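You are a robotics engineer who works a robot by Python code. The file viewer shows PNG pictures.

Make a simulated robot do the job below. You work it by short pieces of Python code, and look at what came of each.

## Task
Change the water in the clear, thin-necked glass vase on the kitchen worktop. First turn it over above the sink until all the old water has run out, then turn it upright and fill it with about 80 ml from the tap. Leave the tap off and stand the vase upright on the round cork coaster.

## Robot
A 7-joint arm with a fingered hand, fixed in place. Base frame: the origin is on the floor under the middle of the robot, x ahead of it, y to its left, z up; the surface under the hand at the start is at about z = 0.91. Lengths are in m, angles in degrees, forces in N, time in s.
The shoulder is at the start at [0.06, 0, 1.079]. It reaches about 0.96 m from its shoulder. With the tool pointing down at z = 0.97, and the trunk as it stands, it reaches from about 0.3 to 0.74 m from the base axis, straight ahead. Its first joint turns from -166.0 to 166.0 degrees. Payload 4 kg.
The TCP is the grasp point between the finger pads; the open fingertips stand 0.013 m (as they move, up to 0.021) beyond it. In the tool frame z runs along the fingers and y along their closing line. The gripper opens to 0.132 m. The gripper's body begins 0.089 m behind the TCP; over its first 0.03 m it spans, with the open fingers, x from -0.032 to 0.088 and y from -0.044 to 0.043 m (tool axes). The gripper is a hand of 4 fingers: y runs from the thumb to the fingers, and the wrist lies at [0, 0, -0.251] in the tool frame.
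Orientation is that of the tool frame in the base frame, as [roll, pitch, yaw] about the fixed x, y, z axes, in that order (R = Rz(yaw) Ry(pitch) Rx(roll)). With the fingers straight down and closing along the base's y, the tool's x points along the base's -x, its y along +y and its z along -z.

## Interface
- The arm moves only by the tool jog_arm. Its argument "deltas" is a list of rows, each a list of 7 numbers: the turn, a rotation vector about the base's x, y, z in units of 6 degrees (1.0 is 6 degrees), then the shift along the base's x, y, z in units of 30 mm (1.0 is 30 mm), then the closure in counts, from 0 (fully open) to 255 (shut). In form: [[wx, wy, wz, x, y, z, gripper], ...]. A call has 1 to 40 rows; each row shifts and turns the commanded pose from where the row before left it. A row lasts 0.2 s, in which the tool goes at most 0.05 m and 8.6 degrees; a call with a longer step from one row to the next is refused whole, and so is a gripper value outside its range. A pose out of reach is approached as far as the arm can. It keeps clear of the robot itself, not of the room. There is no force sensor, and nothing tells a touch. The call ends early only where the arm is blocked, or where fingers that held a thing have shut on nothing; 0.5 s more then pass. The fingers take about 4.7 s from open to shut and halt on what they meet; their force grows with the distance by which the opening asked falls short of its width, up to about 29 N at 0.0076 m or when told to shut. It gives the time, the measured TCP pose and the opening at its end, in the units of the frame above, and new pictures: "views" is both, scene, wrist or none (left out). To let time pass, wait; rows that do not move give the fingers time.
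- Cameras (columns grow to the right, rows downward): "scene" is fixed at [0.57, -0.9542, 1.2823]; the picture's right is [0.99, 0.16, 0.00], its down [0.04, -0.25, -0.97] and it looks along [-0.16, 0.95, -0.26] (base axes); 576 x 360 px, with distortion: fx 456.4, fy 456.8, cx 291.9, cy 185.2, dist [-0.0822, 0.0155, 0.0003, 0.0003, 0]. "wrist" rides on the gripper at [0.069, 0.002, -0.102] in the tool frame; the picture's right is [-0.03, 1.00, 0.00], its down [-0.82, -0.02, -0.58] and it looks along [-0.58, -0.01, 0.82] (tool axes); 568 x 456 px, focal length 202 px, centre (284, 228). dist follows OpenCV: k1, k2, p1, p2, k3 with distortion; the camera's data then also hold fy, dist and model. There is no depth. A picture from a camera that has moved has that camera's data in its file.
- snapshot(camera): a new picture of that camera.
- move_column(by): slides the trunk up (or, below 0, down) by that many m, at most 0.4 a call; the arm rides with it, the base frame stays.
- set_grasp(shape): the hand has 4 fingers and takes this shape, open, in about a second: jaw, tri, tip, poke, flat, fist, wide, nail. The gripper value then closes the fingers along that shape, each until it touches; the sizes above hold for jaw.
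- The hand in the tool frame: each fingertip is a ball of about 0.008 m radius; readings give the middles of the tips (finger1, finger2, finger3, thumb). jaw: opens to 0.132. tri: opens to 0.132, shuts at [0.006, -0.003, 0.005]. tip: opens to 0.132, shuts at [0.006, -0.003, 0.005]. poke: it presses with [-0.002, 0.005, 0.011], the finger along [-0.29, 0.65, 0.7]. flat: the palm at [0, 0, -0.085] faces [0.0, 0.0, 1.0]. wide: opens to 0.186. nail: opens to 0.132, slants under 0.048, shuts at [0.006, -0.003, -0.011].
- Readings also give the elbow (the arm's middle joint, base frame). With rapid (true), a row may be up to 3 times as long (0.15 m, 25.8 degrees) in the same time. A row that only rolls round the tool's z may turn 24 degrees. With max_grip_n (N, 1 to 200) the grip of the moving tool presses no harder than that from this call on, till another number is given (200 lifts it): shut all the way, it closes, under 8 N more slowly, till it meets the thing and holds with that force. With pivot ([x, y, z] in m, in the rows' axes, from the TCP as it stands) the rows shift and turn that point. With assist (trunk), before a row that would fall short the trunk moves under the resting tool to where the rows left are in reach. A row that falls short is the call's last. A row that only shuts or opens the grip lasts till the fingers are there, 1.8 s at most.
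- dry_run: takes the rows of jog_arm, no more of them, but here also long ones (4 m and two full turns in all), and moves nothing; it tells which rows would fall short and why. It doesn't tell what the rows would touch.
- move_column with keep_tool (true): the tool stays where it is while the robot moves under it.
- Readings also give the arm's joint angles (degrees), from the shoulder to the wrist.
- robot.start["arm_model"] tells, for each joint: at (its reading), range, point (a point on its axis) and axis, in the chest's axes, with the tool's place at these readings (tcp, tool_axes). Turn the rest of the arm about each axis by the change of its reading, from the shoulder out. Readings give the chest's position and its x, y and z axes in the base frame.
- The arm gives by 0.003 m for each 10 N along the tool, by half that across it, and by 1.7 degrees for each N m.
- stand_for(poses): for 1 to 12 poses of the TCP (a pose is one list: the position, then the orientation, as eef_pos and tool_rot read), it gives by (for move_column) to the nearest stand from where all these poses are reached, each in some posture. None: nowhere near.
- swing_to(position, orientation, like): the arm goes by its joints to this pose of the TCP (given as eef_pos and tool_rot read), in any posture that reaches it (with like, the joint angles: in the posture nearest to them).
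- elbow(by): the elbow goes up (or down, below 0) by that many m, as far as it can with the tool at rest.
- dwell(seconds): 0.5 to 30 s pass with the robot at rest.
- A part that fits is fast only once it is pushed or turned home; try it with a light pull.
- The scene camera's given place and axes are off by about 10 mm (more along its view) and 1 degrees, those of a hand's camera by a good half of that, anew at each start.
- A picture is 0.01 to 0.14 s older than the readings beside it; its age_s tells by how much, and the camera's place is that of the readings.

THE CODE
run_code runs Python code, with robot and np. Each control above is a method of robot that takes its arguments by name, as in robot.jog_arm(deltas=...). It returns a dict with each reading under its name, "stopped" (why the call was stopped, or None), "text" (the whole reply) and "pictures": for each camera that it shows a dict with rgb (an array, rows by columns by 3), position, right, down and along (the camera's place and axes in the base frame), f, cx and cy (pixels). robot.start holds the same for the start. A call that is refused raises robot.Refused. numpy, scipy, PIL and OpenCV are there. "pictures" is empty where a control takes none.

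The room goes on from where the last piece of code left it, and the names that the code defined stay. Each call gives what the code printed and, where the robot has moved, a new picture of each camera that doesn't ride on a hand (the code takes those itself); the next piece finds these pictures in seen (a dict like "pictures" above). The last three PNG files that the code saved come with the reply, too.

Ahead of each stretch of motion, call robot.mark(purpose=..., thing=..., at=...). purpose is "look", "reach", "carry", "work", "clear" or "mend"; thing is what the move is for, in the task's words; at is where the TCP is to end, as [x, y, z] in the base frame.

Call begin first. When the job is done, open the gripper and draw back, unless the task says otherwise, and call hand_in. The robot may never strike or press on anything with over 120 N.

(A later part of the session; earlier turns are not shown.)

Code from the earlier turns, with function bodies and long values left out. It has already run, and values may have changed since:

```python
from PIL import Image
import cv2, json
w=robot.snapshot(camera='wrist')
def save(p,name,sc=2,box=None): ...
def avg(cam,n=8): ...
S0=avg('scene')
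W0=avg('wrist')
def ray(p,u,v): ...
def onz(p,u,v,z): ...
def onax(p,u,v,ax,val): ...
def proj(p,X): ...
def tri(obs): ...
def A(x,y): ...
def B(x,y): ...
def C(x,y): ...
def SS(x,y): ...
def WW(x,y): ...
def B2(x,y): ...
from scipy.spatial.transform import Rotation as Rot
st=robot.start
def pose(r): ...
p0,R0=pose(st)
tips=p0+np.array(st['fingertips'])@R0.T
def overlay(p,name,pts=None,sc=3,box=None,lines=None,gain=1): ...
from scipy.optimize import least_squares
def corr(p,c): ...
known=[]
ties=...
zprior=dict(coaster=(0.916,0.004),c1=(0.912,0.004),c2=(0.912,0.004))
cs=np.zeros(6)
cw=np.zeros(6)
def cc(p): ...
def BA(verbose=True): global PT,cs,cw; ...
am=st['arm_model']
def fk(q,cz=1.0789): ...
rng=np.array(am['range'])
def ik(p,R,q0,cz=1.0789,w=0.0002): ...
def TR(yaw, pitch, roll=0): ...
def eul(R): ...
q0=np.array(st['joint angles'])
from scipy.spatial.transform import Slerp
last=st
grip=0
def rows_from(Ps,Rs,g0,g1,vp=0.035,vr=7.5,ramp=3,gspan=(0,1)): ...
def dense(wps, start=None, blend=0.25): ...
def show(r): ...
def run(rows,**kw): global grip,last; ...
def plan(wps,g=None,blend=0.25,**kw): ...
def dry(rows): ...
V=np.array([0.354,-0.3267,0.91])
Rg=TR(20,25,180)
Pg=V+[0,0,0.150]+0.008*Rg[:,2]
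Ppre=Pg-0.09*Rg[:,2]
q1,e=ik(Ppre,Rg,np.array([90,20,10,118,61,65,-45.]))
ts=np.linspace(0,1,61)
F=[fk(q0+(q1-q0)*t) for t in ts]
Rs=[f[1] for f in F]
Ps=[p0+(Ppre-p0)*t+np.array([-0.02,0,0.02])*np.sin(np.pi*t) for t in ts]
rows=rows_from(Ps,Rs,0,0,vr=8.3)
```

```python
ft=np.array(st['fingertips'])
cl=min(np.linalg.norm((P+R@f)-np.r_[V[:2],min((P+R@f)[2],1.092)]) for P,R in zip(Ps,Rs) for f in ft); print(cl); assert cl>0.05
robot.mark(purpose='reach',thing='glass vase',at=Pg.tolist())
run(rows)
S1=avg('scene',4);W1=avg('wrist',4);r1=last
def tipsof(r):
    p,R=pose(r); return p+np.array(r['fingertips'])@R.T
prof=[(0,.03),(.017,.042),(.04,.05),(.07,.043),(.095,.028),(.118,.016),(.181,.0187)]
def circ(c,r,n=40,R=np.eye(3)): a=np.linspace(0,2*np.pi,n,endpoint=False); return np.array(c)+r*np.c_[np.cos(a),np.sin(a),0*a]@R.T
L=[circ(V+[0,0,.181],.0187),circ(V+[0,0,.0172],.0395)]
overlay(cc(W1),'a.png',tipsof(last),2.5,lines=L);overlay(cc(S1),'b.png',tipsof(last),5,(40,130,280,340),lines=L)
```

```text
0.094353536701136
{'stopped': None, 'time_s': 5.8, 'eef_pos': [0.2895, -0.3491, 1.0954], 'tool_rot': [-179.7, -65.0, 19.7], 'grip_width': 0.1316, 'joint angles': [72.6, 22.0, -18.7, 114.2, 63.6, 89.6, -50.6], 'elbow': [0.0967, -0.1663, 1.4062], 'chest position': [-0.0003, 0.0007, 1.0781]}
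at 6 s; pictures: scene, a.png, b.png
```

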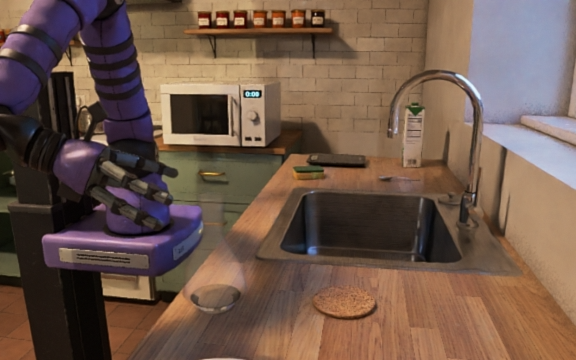

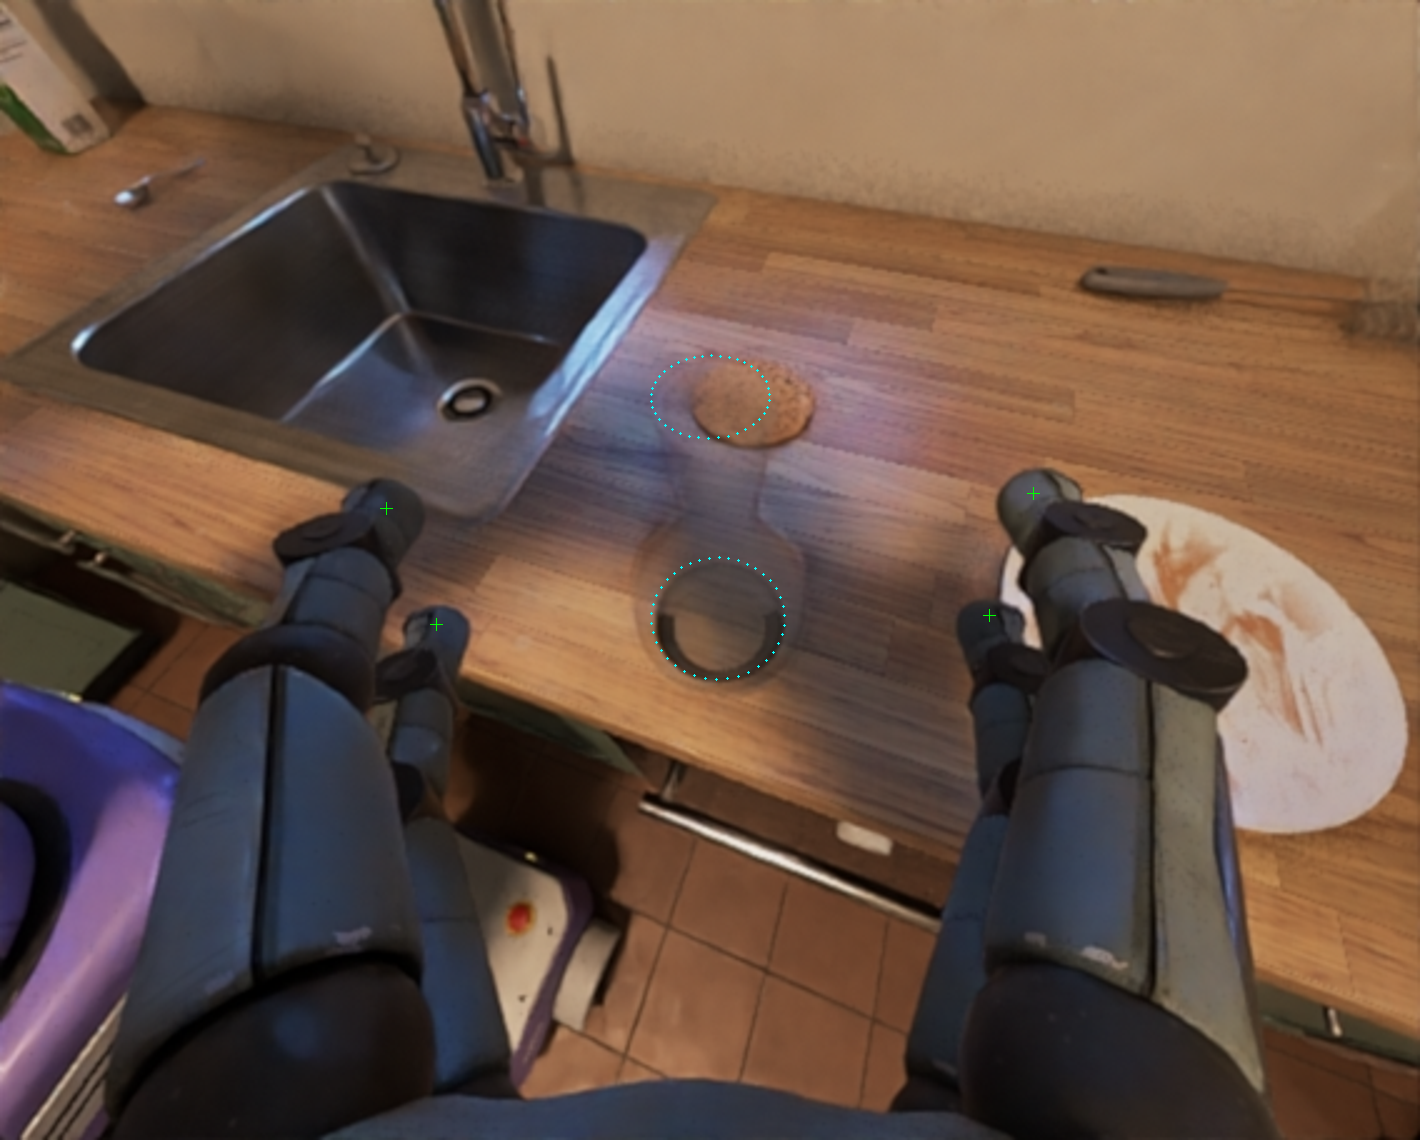

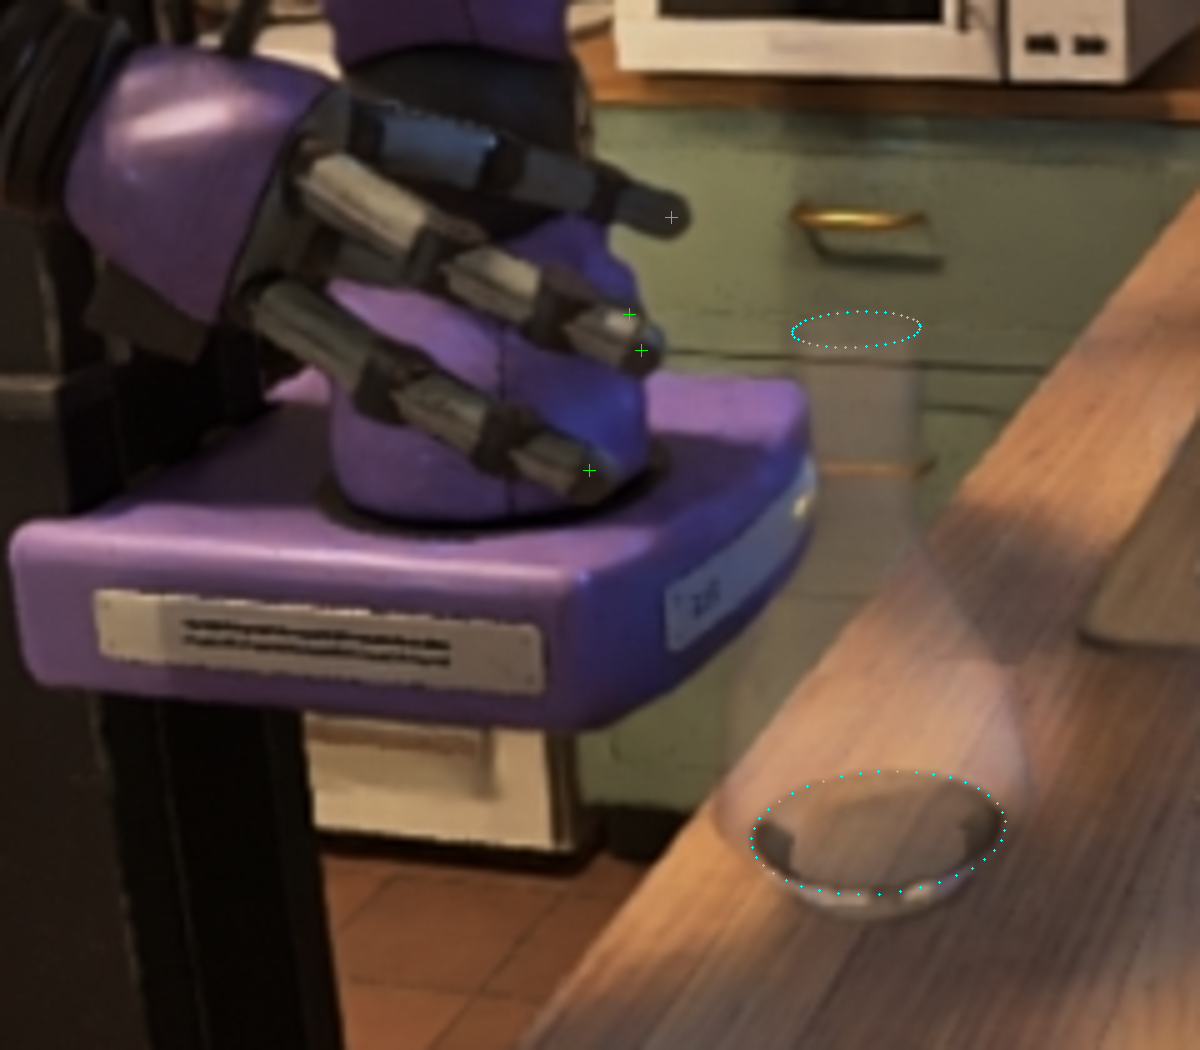

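```python
S1=avg('scene',12);W1=avg('wrist',12)
def enh(p,name,box,sc,g=0.7):
    a=np.asarray(p['rgb'],float)[box[1]:box[3],box[0]:box[2]]; lo,hi=np.percentile(a,[0.5,99.7]); a=np.clip((a-lo)/(hi-lo),0,1)**g*255
    a=cv2.resize(a,None,fx=sc,fy=sc,interpolation=cv2.INTER_CUBIC); Image.fromarray(np.clip(a,0,255).astype(np.uint8)).save(name)
enh(W1,'a.png',(160,0,260,100),10);enh(W1,'b.png',(160,135,220,185),14);enh(W1,'c.png',(235,130,340,290),8,1)
print(last['text'])
```

```text
time_s: 5.8
eef_pos: [0.2895, -0.3491, 1.0954]
tool_rot: [-179.7, -65.0, 19.7]
grip_width: 0.1316
shape: jaw
fingertips: [[0.0178, 0.074, 0.0051], [-0.0175, 0.0741, 0.0046], [-0.0175, -0.0739, 0.0049], [0.0175, -0.0738, 0.0052]]
joint angles: [72.6, 22.0, -18.7, 114.2, 63.6, 89.6, -50.6]
elbow: [0.0967, -0.1663, 1.4062]
joints allow a turn about the tool's z of: [230.0, -120.0]
trunk travel left (down, up): [-0.524, 0.066]
chest position: [-0.0003, 0.0007, 1.0781]
chest axes: [[1.0, 0.0, 0.0], [0.0, 1.0, 0.0001], [0.0, -0.0001, 1.0]]
at 6 s; pictures: a.png, b.png, c.png
```

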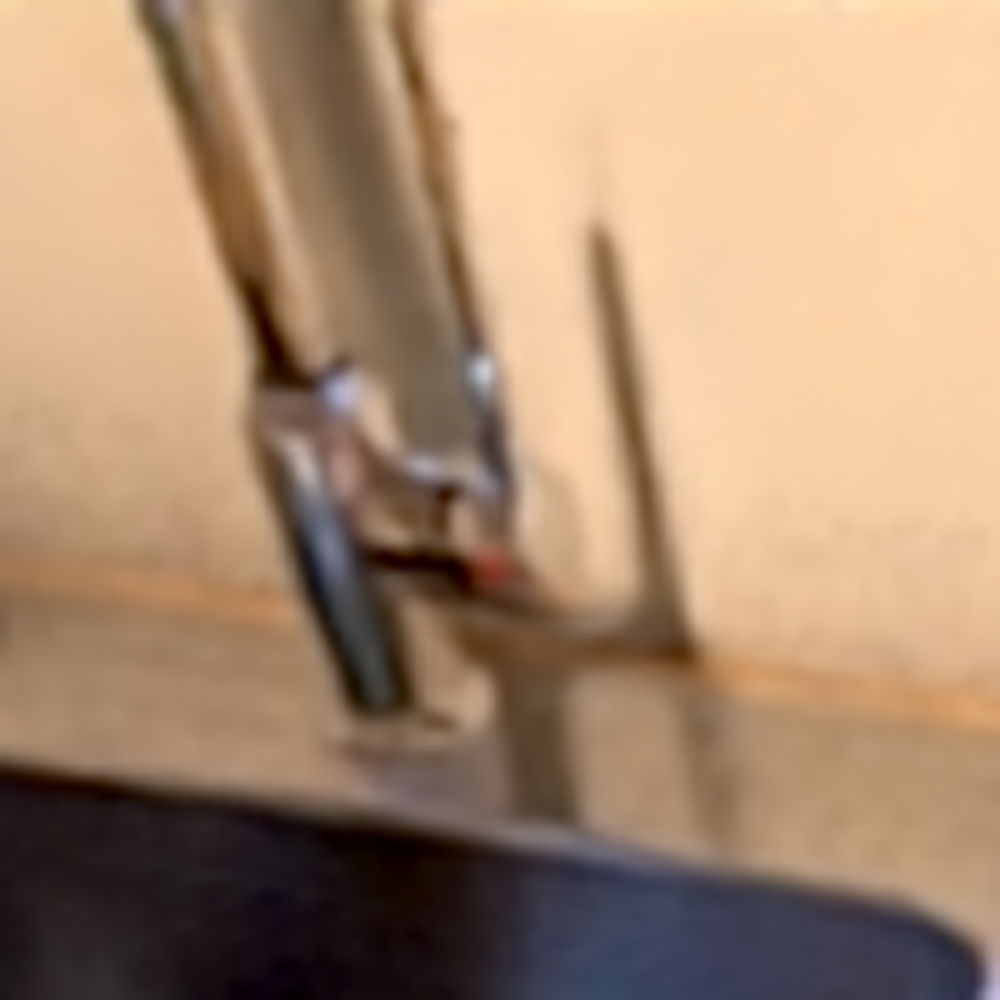

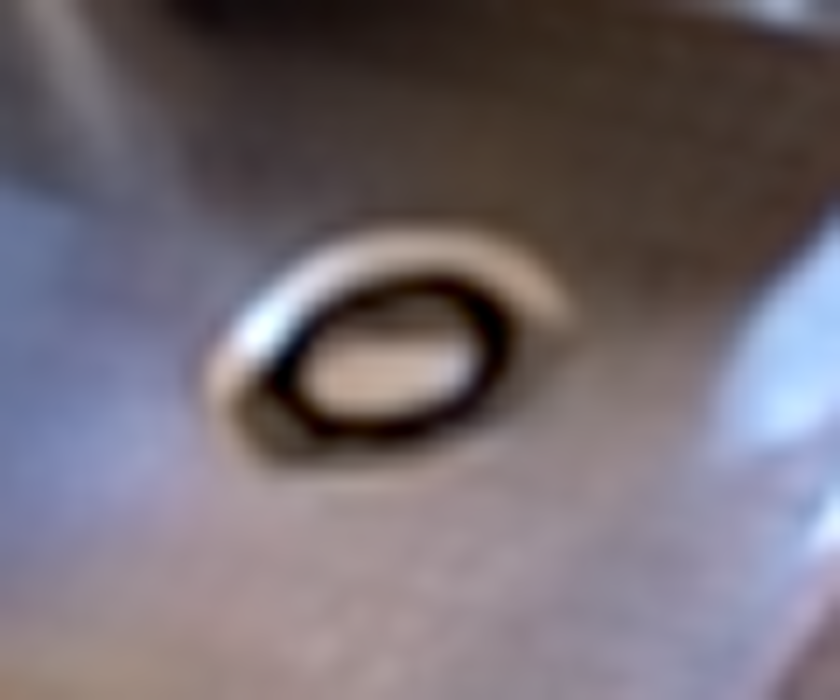

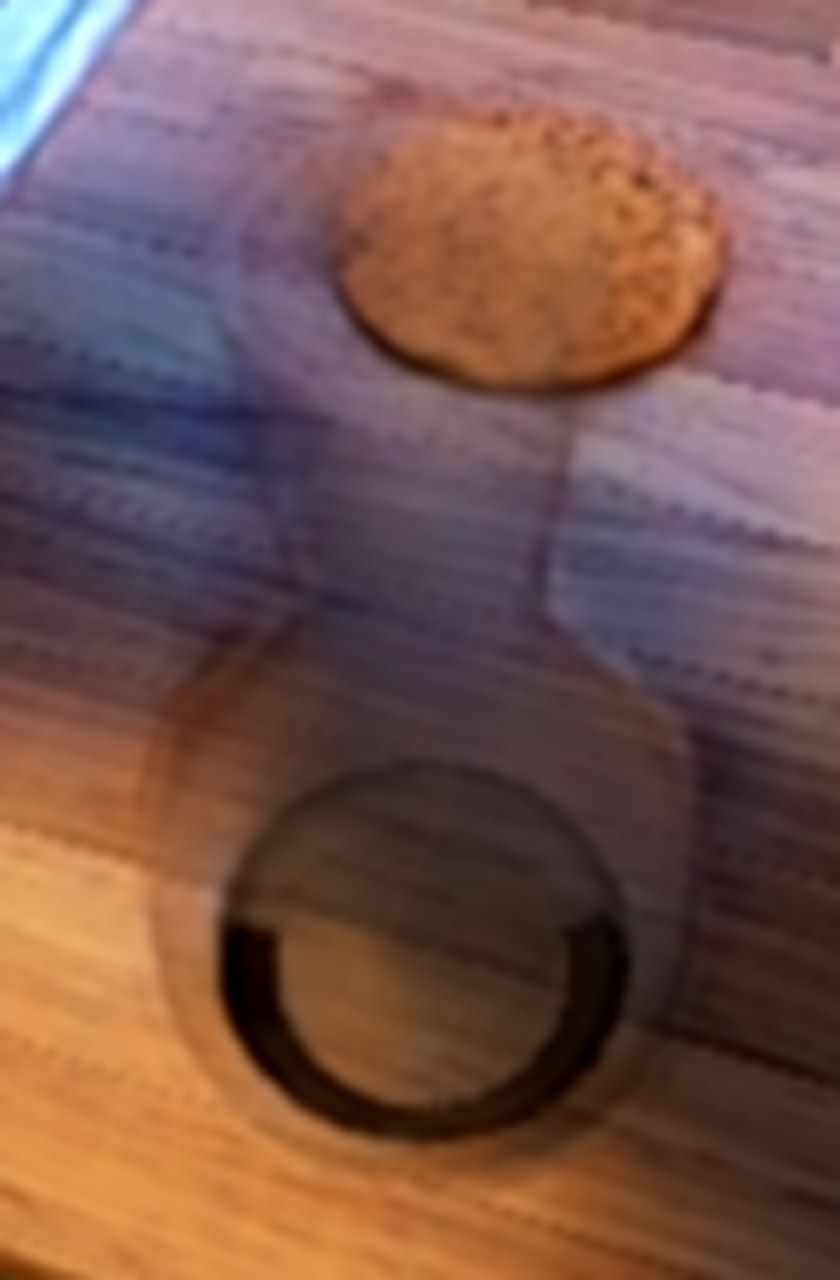

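```python
def Z(p,box,sc): return lambda x,y:(p,box[0]+x/sc-.5,box[1]+y/sc-.5)
w1=Z(W1,(0,0),2.5);w1c=Z(W1,(235,130),8);w1a=Z(W1,(160,0),10);w1b=Z(W1,(160,135),14);s1=Z(S1,(40,130),5)
ties['coaster'].append(w1c(532,243));ties['water'].append(w1c(424,940));ties['mouth'].append(w1c(412,252));ties['c2'].append(w1(720,195))
ties['drain']=[w1b(395,354),Z(W0,(325,160),5)(388,322)]
ties['tapbase']=[w1a(415,715),B2(385,885)]
ties['collar']=[w1a(295,378),B2(435,435)]
ties['plugknob']=[w1(362,138),B2(165,465)]
ties['spoon']=[w1(132,196),SS(1155,535),WW(1408,655)]
t1=tipsof(r1)
known+= [(s1(668,216),t1[3],.8),(s1(637,346),t1[0],1),(s1(590,476),t1[1],1)]
BA()
print('spout',onax(cc(S0),*B(135,495)[1:],1,PT['collar'][1]))
print('lever',onax(cc(W1),*w1a(405,0)[1:],0,PT['collar'][0]),onax(cc(W1),*w1a(498,470)[1:],0,PT['collar'][0]),onax(cc(S0),*B2(580,105)[1:],0,PT['collar'][0]))
```

```text
cs [0.0013 0.0022 0.011  0.0003 0.0079 0.0013] cw [ 0.0004 -0.0048  0.0023  0.0075 -0.0038 -0.0064] rms 0.6125992380325241
coaster [ 0.5511 -0.2868  0.9135] [0.3 1.2 0.4]
water [ 0.3528 -0.3278  0.9271] [0.  0.2 0.1]
mouth [ 0.3534 -0.3282  1.0895] [0.7 0.5 0.5]
c1 [ 0.372  -0.1419  0.9106] [0.6 0.8]
c2 [ 0.8724 -0.1448  0.911 ] [0.  0.7 0.6]
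drain [0.6172 0.1082 0.7533] [0.5 0.6]
tapbase [0.8248 0.1146 0.9167] [0.2 0.2]
collar [0.8263 0.1193 0.9938] [0.4 0.5]
plugknob [0.8205 0.306  0.9385] [0.4 0.5]
spoon [0.648  0.5159 0.9227] [0.3 0.6 0.4]
spout [0.6386 0.1193 1.1149]
lever [0.8263 0.0524 1.0653] [0.8263 0.0619 0.9783] [0.8263 0.0501 1.0665]
at 6 s; pictures: none, as the robot has not moved
```

```python
V=np.array([0.3532,-0.3279,0.91]); Pg=V+[0,0,0.149]+0.008*Rg[:,2]
robot.mark(purpose='reach',thing='glass vase',at=Pg.tolist())
run(plan([(Pg,Rg)],g=110,vp=0.014)); print(Pg)
S2=avg('scene',4);W2=avg('wrist',8);r2=last
L=[circ(V+[0,0,.18],.0187),circ(V+[0,0,.0172],.039)]
overlay(cc(W2),'a.png',tipsof(last),2.5,lines=L,gain=1.3);overlay(cc(S2),'b.png',tipsof(last),6,(90,150,280,340),lines=L,gain=1.3)
```

```text
{'stopped': None, 'time_s': 8.8, 'eef_pos': [0.3562, -0.3298, 1.0545], 'tool_rot': [179.1, -64.8, 20.7], 'grip_width': 0.0743, 'joint angles': [66.5, 24.6, -14.6, 118.8, 71.1, 80.2, -54.1], 'elbow': [0.1237, -0.1764, 1.3984], 'chest position': [-0.0016, 0.0004, 1.0796]}
[ 0.36   -0.3254  1.0556]
at 9 s; pictures: scene, a.png, b.png
```

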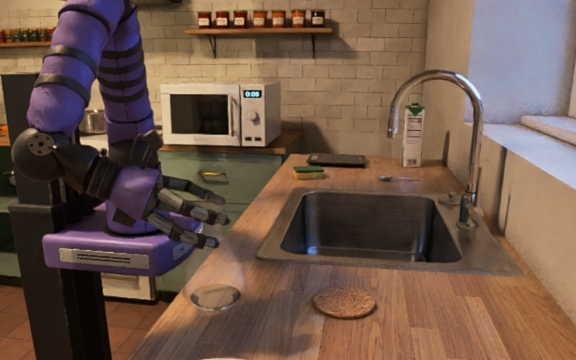

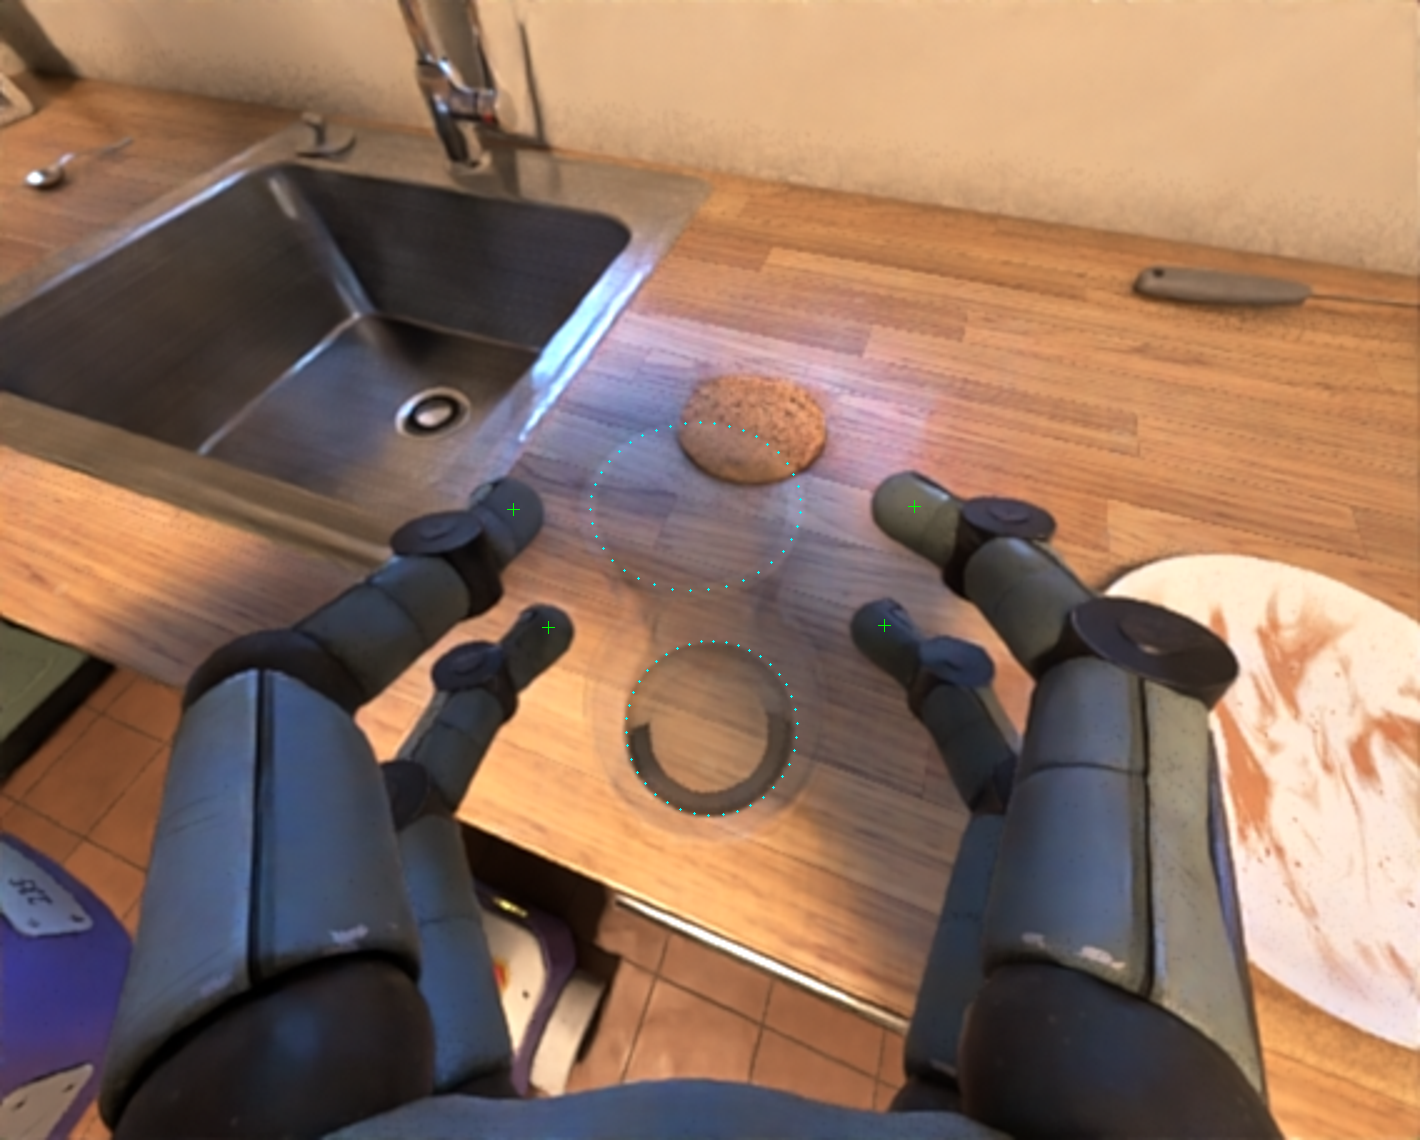

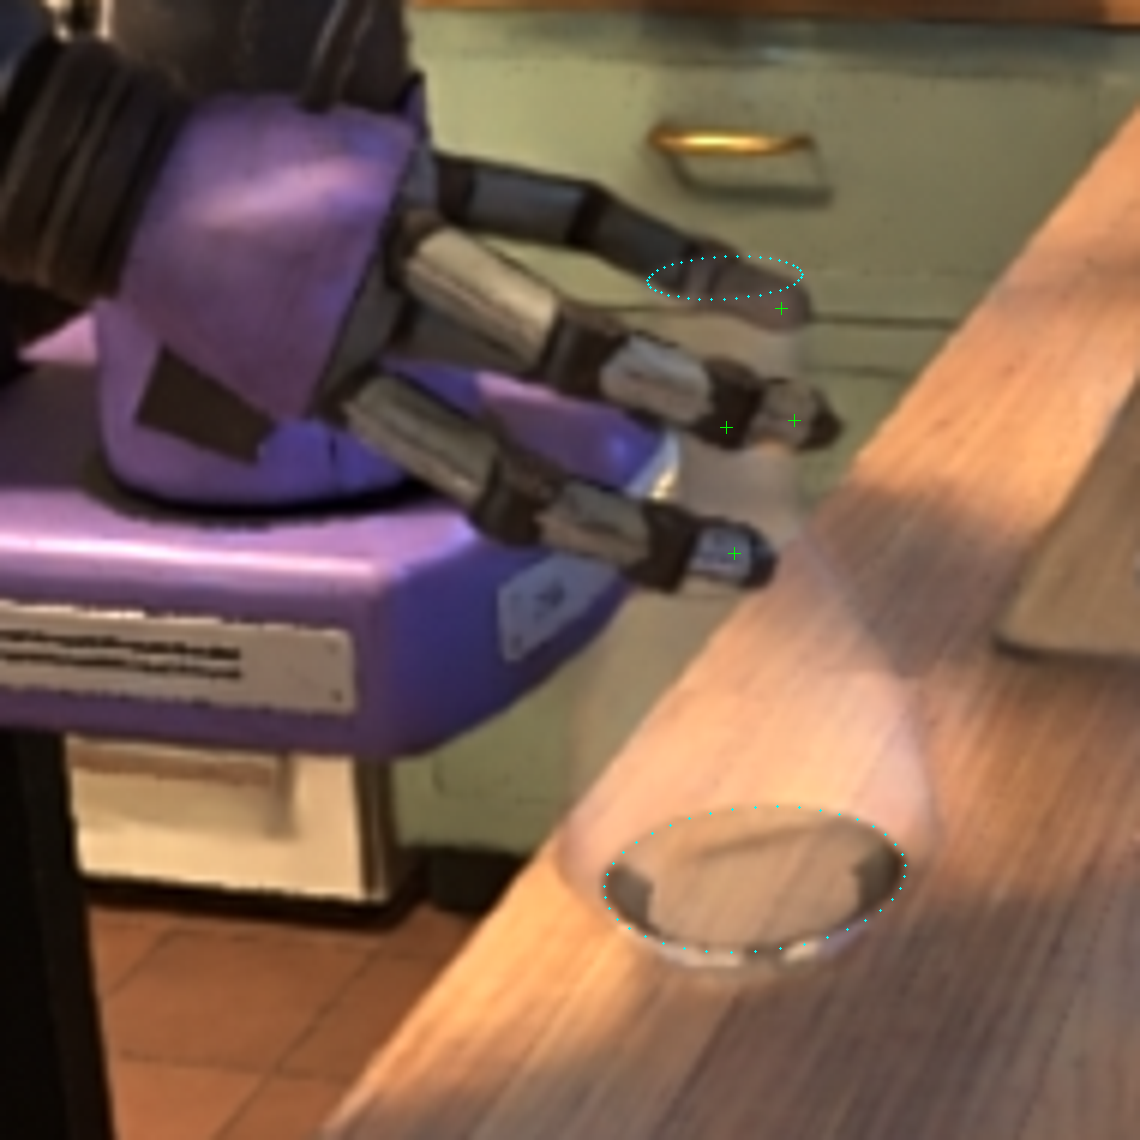

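```python
def camM(p): return np.stack([p['right'],p['down'],p['along']],1)
for r,W in ((st,W0),(r1,W1),(r2,W2)):
    p,R=pose(r); f=fk(np.array(r['joint angles']))
    print(p,f[0],eul(f[1]),'cam in tool',R.T@(W['position']-p),(R.T@camM(W)).T.ravel())
print(last['fingertips'])
p,R=pose(r2)
def intool(Wp,r,u,v,x):
    p,R=pose(r); o,d=ray(cc(Wp),u,v); o=R.T@(o-p); d=R.T@d; return o+d*(x-o[0])/d[0]
for (x,y,h) in [(1152,642,.031),(1010,517,.028),(912,507,.0178),(437,532,.028),(512,512,.0178),(957,660,-.007),(470,662,-.007)]: print(intool(W2,r2,x/2.5-.5,y/2.5-.5,h))
for (x,y,h) in [(1163,645,.031),(1093,522,.028),(325,535,.028)]: print('open',intool(W1,r1,x/2.5-.5,y/2.5-.5,h))
for z in (.18,.169,.13,0): print(R.T@(V+[0,0,z]-p))
enh(W2,'c.png',(215,155,345,350),7,1)
```

```text
[ 0.2723 -0.3115  1.2757] [ 0.2702 -0.3113  1.2768] [-179.9613   -0.0475  179.8742] cam in tool [ 0.0695  0.0019 -0.1021] [-0.0238  0.9996 -0.0013 -0.8166 -0.0202 -0.5768 -0.5767 -0.0126  0.8168]
[ 0.2895 -0.3491  1.0954] [ 0.2865 -0.3491  1.0958] [-179.8215  -64.9355   19.8105] cam in tool [ 0.0683  0.0025 -0.1035] [-0.0268  0.9996 -0.0005 -0.8157 -0.0223 -0.578  -0.5777 -0.0151  0.816 ]
[ 0.3562 -0.3298  1.0545] [ 0.3537 -0.3293  1.0546] [179.0907 -64.8684  20.7646] cam in tool [ 0.0694  0.0015 -0.1034] [-0.0263  0.9996  0.0021 -0.817  -0.0203 -0.5763 -0.576  -0.0168  0.8172]
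[[0.0175, 0.0459, 0.0045], [-0.0179, 0.0451, 0.0044], [-0.0174, -0.0452, 0.0046], [0.0181, -0.046, 0.0052]]
[ 0.031   0.0512 -0.0553]
[ 0.028   0.0526 -0.0201]
[0.0178 0.045  0.0035]
[ 0.028  -0.0481 -0.0221]
[ 0.0178 -0.0462  0.0043]
[-0.007   0.0523 -0.0198]
[-0.007  -0.054  -0.0189]
open [ 0.031   0.0517 -0.0573]
open [ 0.028   0.0649 -0.0248]
open [ 0.028  -0.0648 -0.0246]
[ 0.0312 -0.0026 -0.0171]
[ 0.0213 -0.0026 -0.0124]
[-0.014  -0.0029  0.0042]
[-0.1317 -0.0038  0.0595]
at 9 s; pictures: c.png
```

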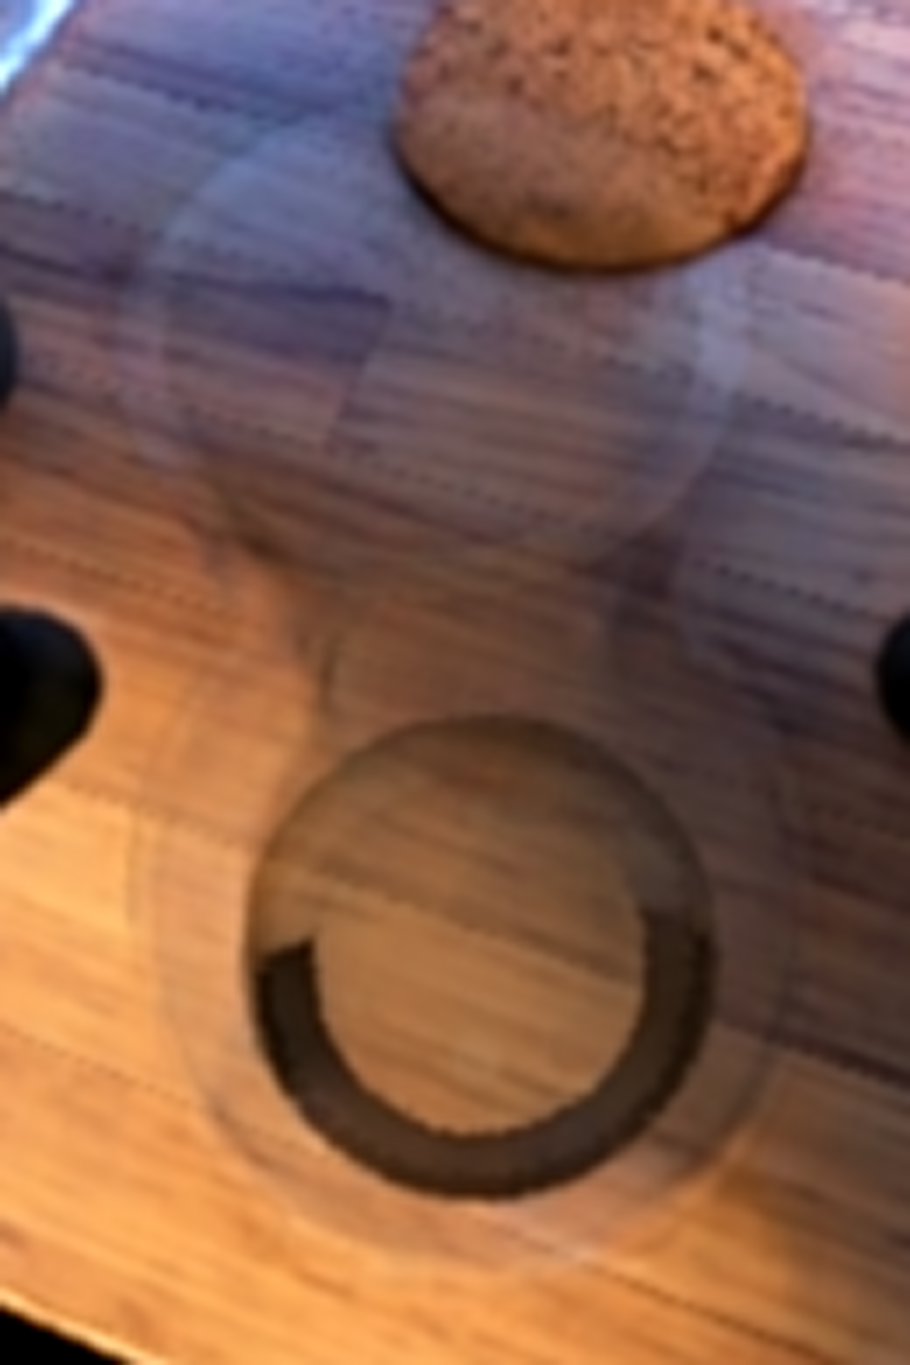

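```python
Pg=V+[0,0,0.147]-0.0035*Rg[:,2]
rows=plan([(Pg,Rg)],g=150,vp=0.004,ramp=2); rows+=[[0,0,0,0,0,0,255]]
print(len(rows)); run(rows); print(Pg,last['fingertips'])
S3=avg('scene',4);W3=avg('wrist',8);r3=last
overlay(cc(W3),'a.png',tipsof(last),2.5,lines=L,gain=1.3);overlay(cc(S3),'b.png',tipsof(last),6,(90,150,280,340),lines=L,gain=1.3)
```

```text
4
{'stopped': None, 'time_s': 11.8, 'eef_pos': [0.3492, -0.3276, 1.0592], 'tool_rot': [-179.8, -64.6, 19.8], 'grip_width': 0.0298, 'joint angles': [66.8, 23.8, -15.1, 118.8, 70.0, 80.9, -53.1], 'elbow': [0.1229, -0.1732, 1.3984], 'chest position': [-0.0016, 0.0004, 1.0796]}
[ 0.3502 -0.329   1.0585] [[0.0181, 0.0228, 0.0049], [-0.018, 0.0194, 0.0037], [-0.0174, -0.018, 0.004], [0.0194, -0.0197, 0.0044]]
at 12 s; pictures: scene, a.png, b.png
```

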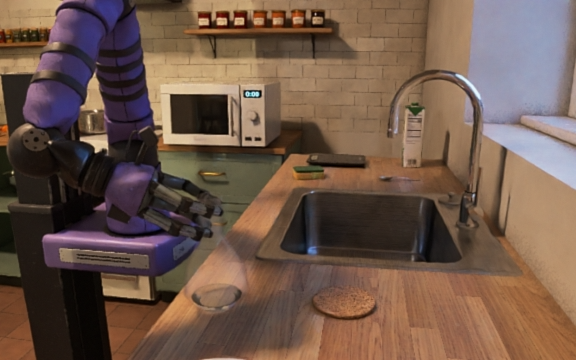

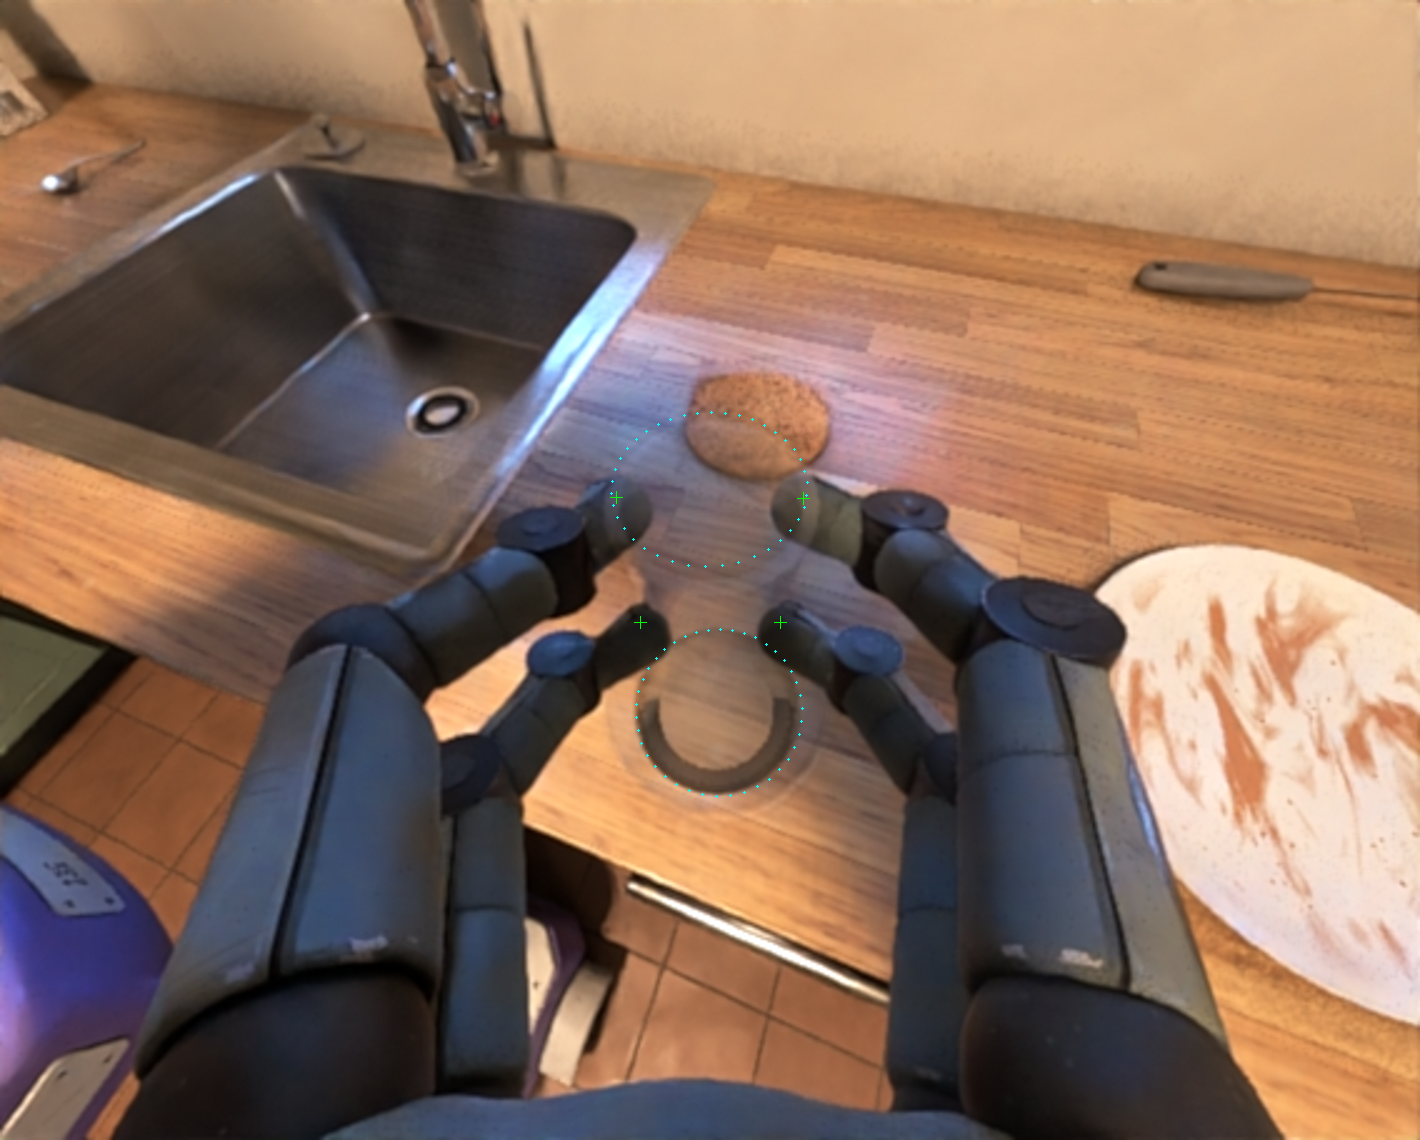

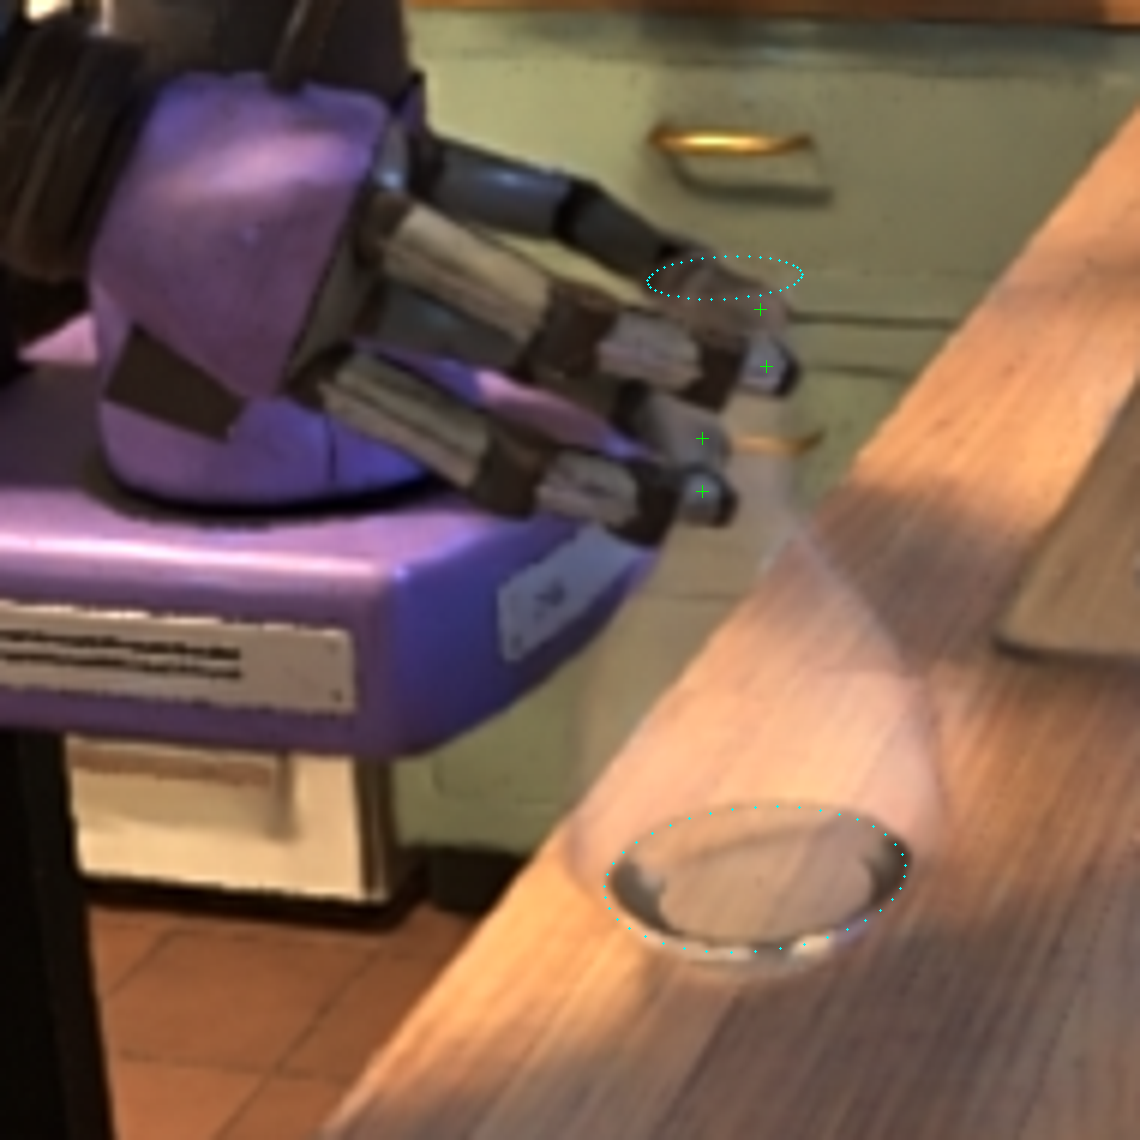

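```python
robot.mark(purpose='carry',thing='glass vase to above the sink',at=[0.55,0.05,1.04])
p,R=pose(last)
run(plan([(p+[0.004,0.004,0.03],R)],vp=0.01,ramp=2)); print(last['fingertips'])
S4=avg('scene',4);W4=avg('wrist',6);r4=last
def carry(L,ra,rb):
    pa,Ra=pose(ra);pb,Rb=pose(rb); return [pb+(l-pa)@Ra@Rb.T for l in L]
L4=carry(L,r3,r4)
overlay(cc(W4),'a.png',tipsof(last),6,(190,140,380,340),lines=L4,gain=1.3);overlay(cc(S4),'b.png',tipsof(last),6,(90,140,280,340),lines=L4,gain=1.3)
```

```text
{'stopped': None, 'time_s': 13.1, 'eef_pos': [0.3549, -0.3245, 1.0907], 'tool_rot': [-179.7, -65.2, 19.7], 'grip_width': 0.0293, 'joint angles': [66.0, 20.2, -15.1, 118.0, 69.4, 81.9, -48.7], 'elbow': [0.1172, -0.1513, 1.4126], 'chest position': [-0.0014, 0.0004, 1.0796]}
[[0.0179, 0.0212, 0.0038], [-0.0182, 0.0194, 0.0044], [-0.0174, -0.018, 0.004], [0.018, -0.0206, 0.0032]]
at 13 s; pictures: scene, a.png, b.png
```

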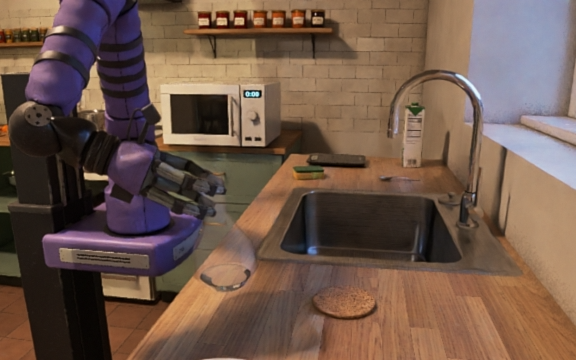

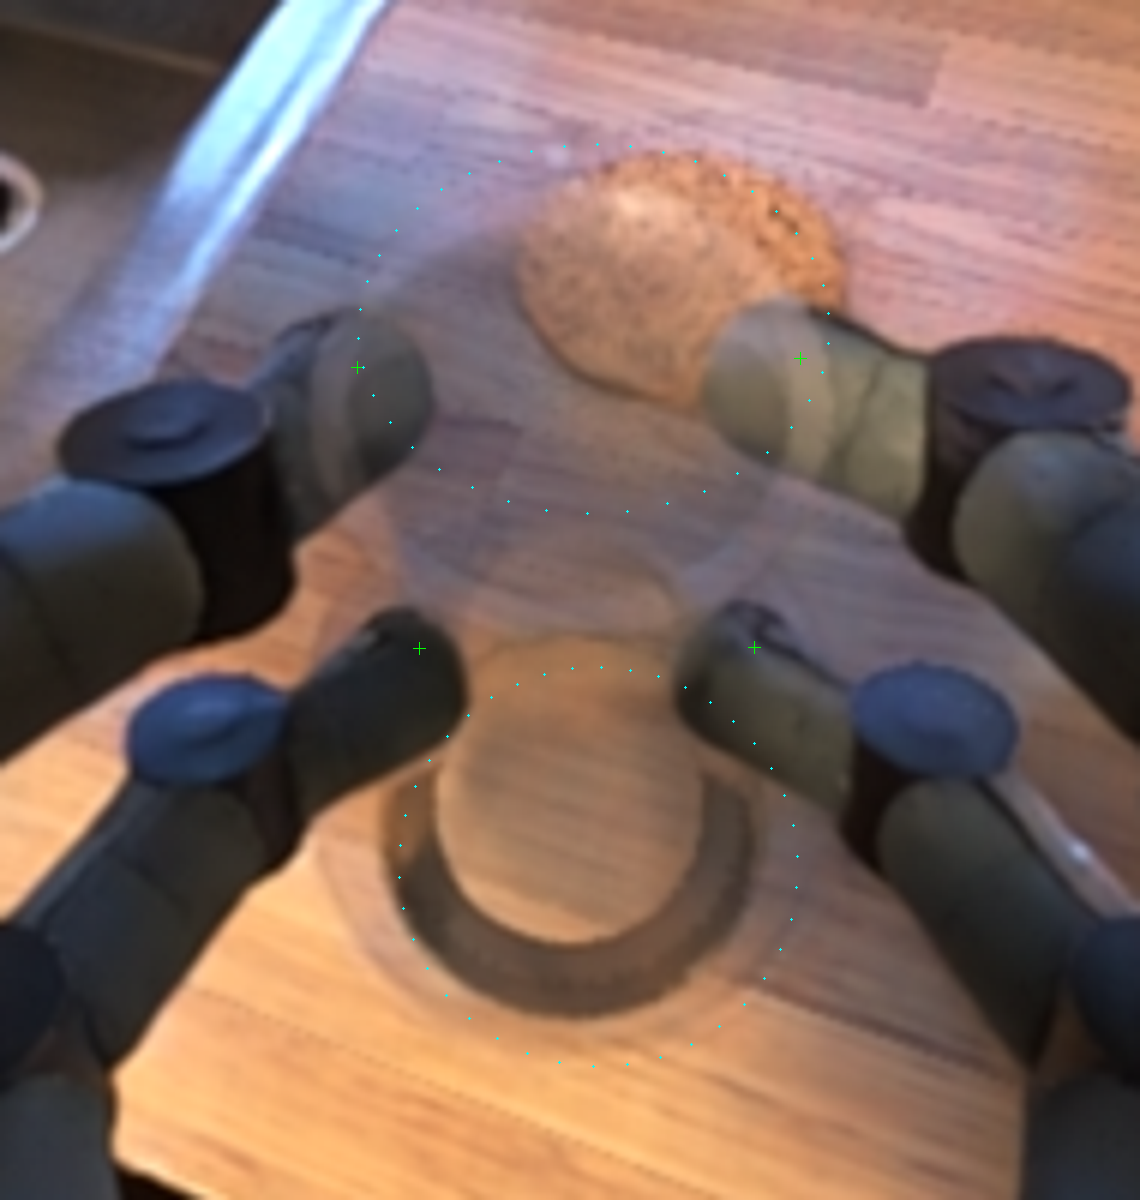

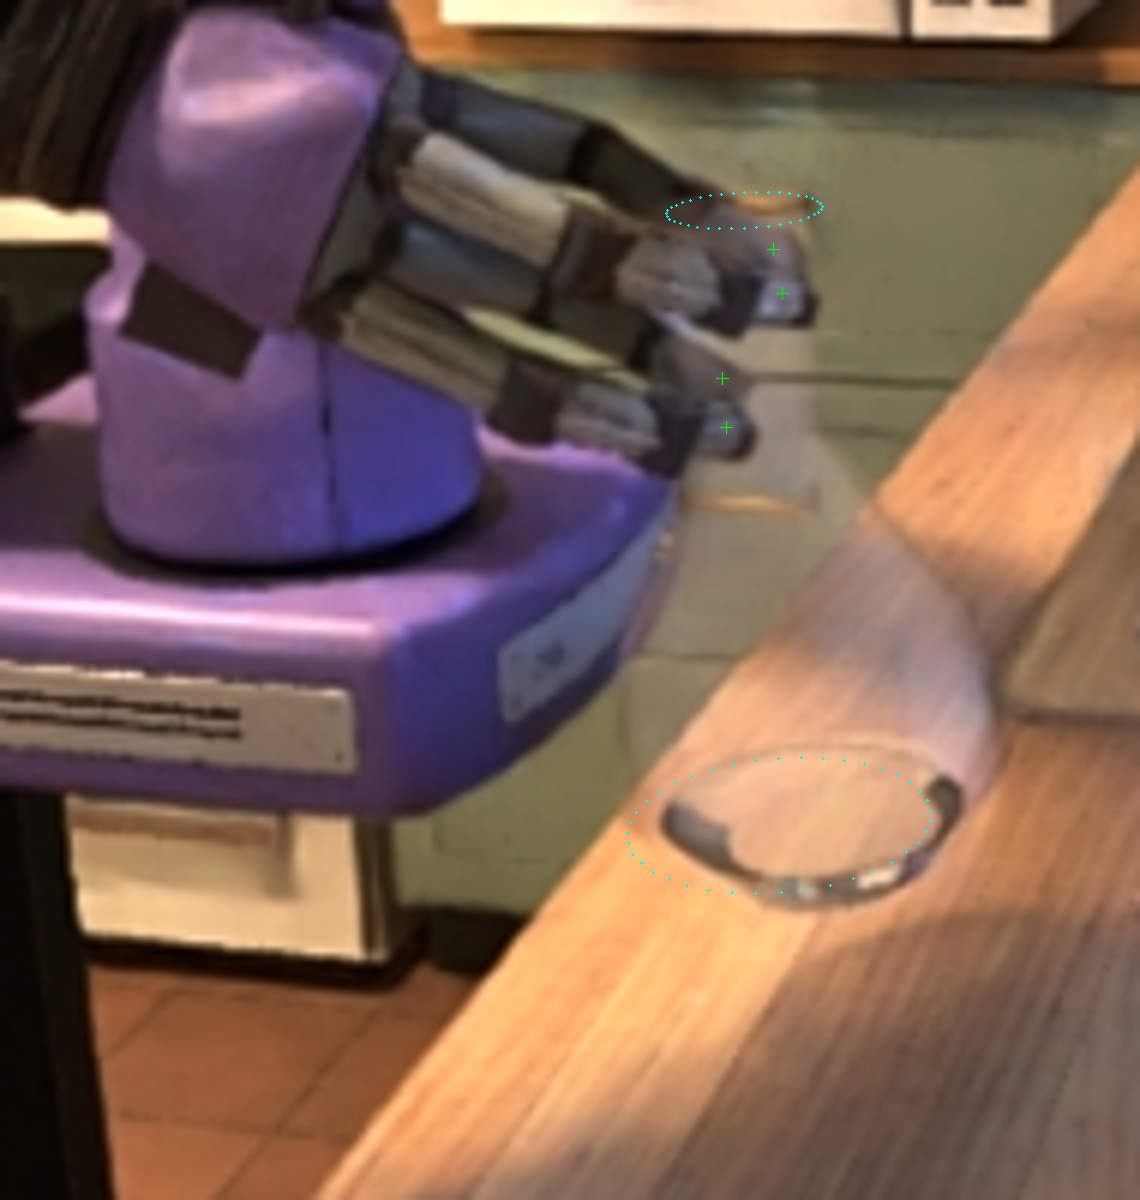

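```python
last=robot.dwell(seconds=1.5); show(last); print(last['fingertips'])
S5=avg('scene',4);W5=avg('wrist',6);r5=last
overlay(cc(W5),'a.png',tipsof(last),6,(190,140,380,340),lines=L4,gain=1.3);overlay(cc(S5),'b.png',tipsof(last),6,(90,140,280,340),lines=L4,gain=1.3)
```

```text
{'stopped': None, 'time_s': 14.6, 'eef_pos': [0.355, -0.3246, 1.0905], 'tool_rot': [-179.8, -65.0, 19.8], 'grip_width': 0.0293, 'joint angles': [66.0, 20.2, -15.1, 118.0, 69.4, 82.0, -48.7], 'elbow': [0.1151, -0.1536, 1.4139], 'chest position': [-0.0013, 0.0004, 1.0796]}
[[0.0179, 0.0212, 0.0038], [-0.0182, 0.0194, 0.0044], [-0.0174, -0.018, 0.004], [0.018, -0.0206, 0.0032]]
at 15 s; pictures: scene, a.png, b.png
```

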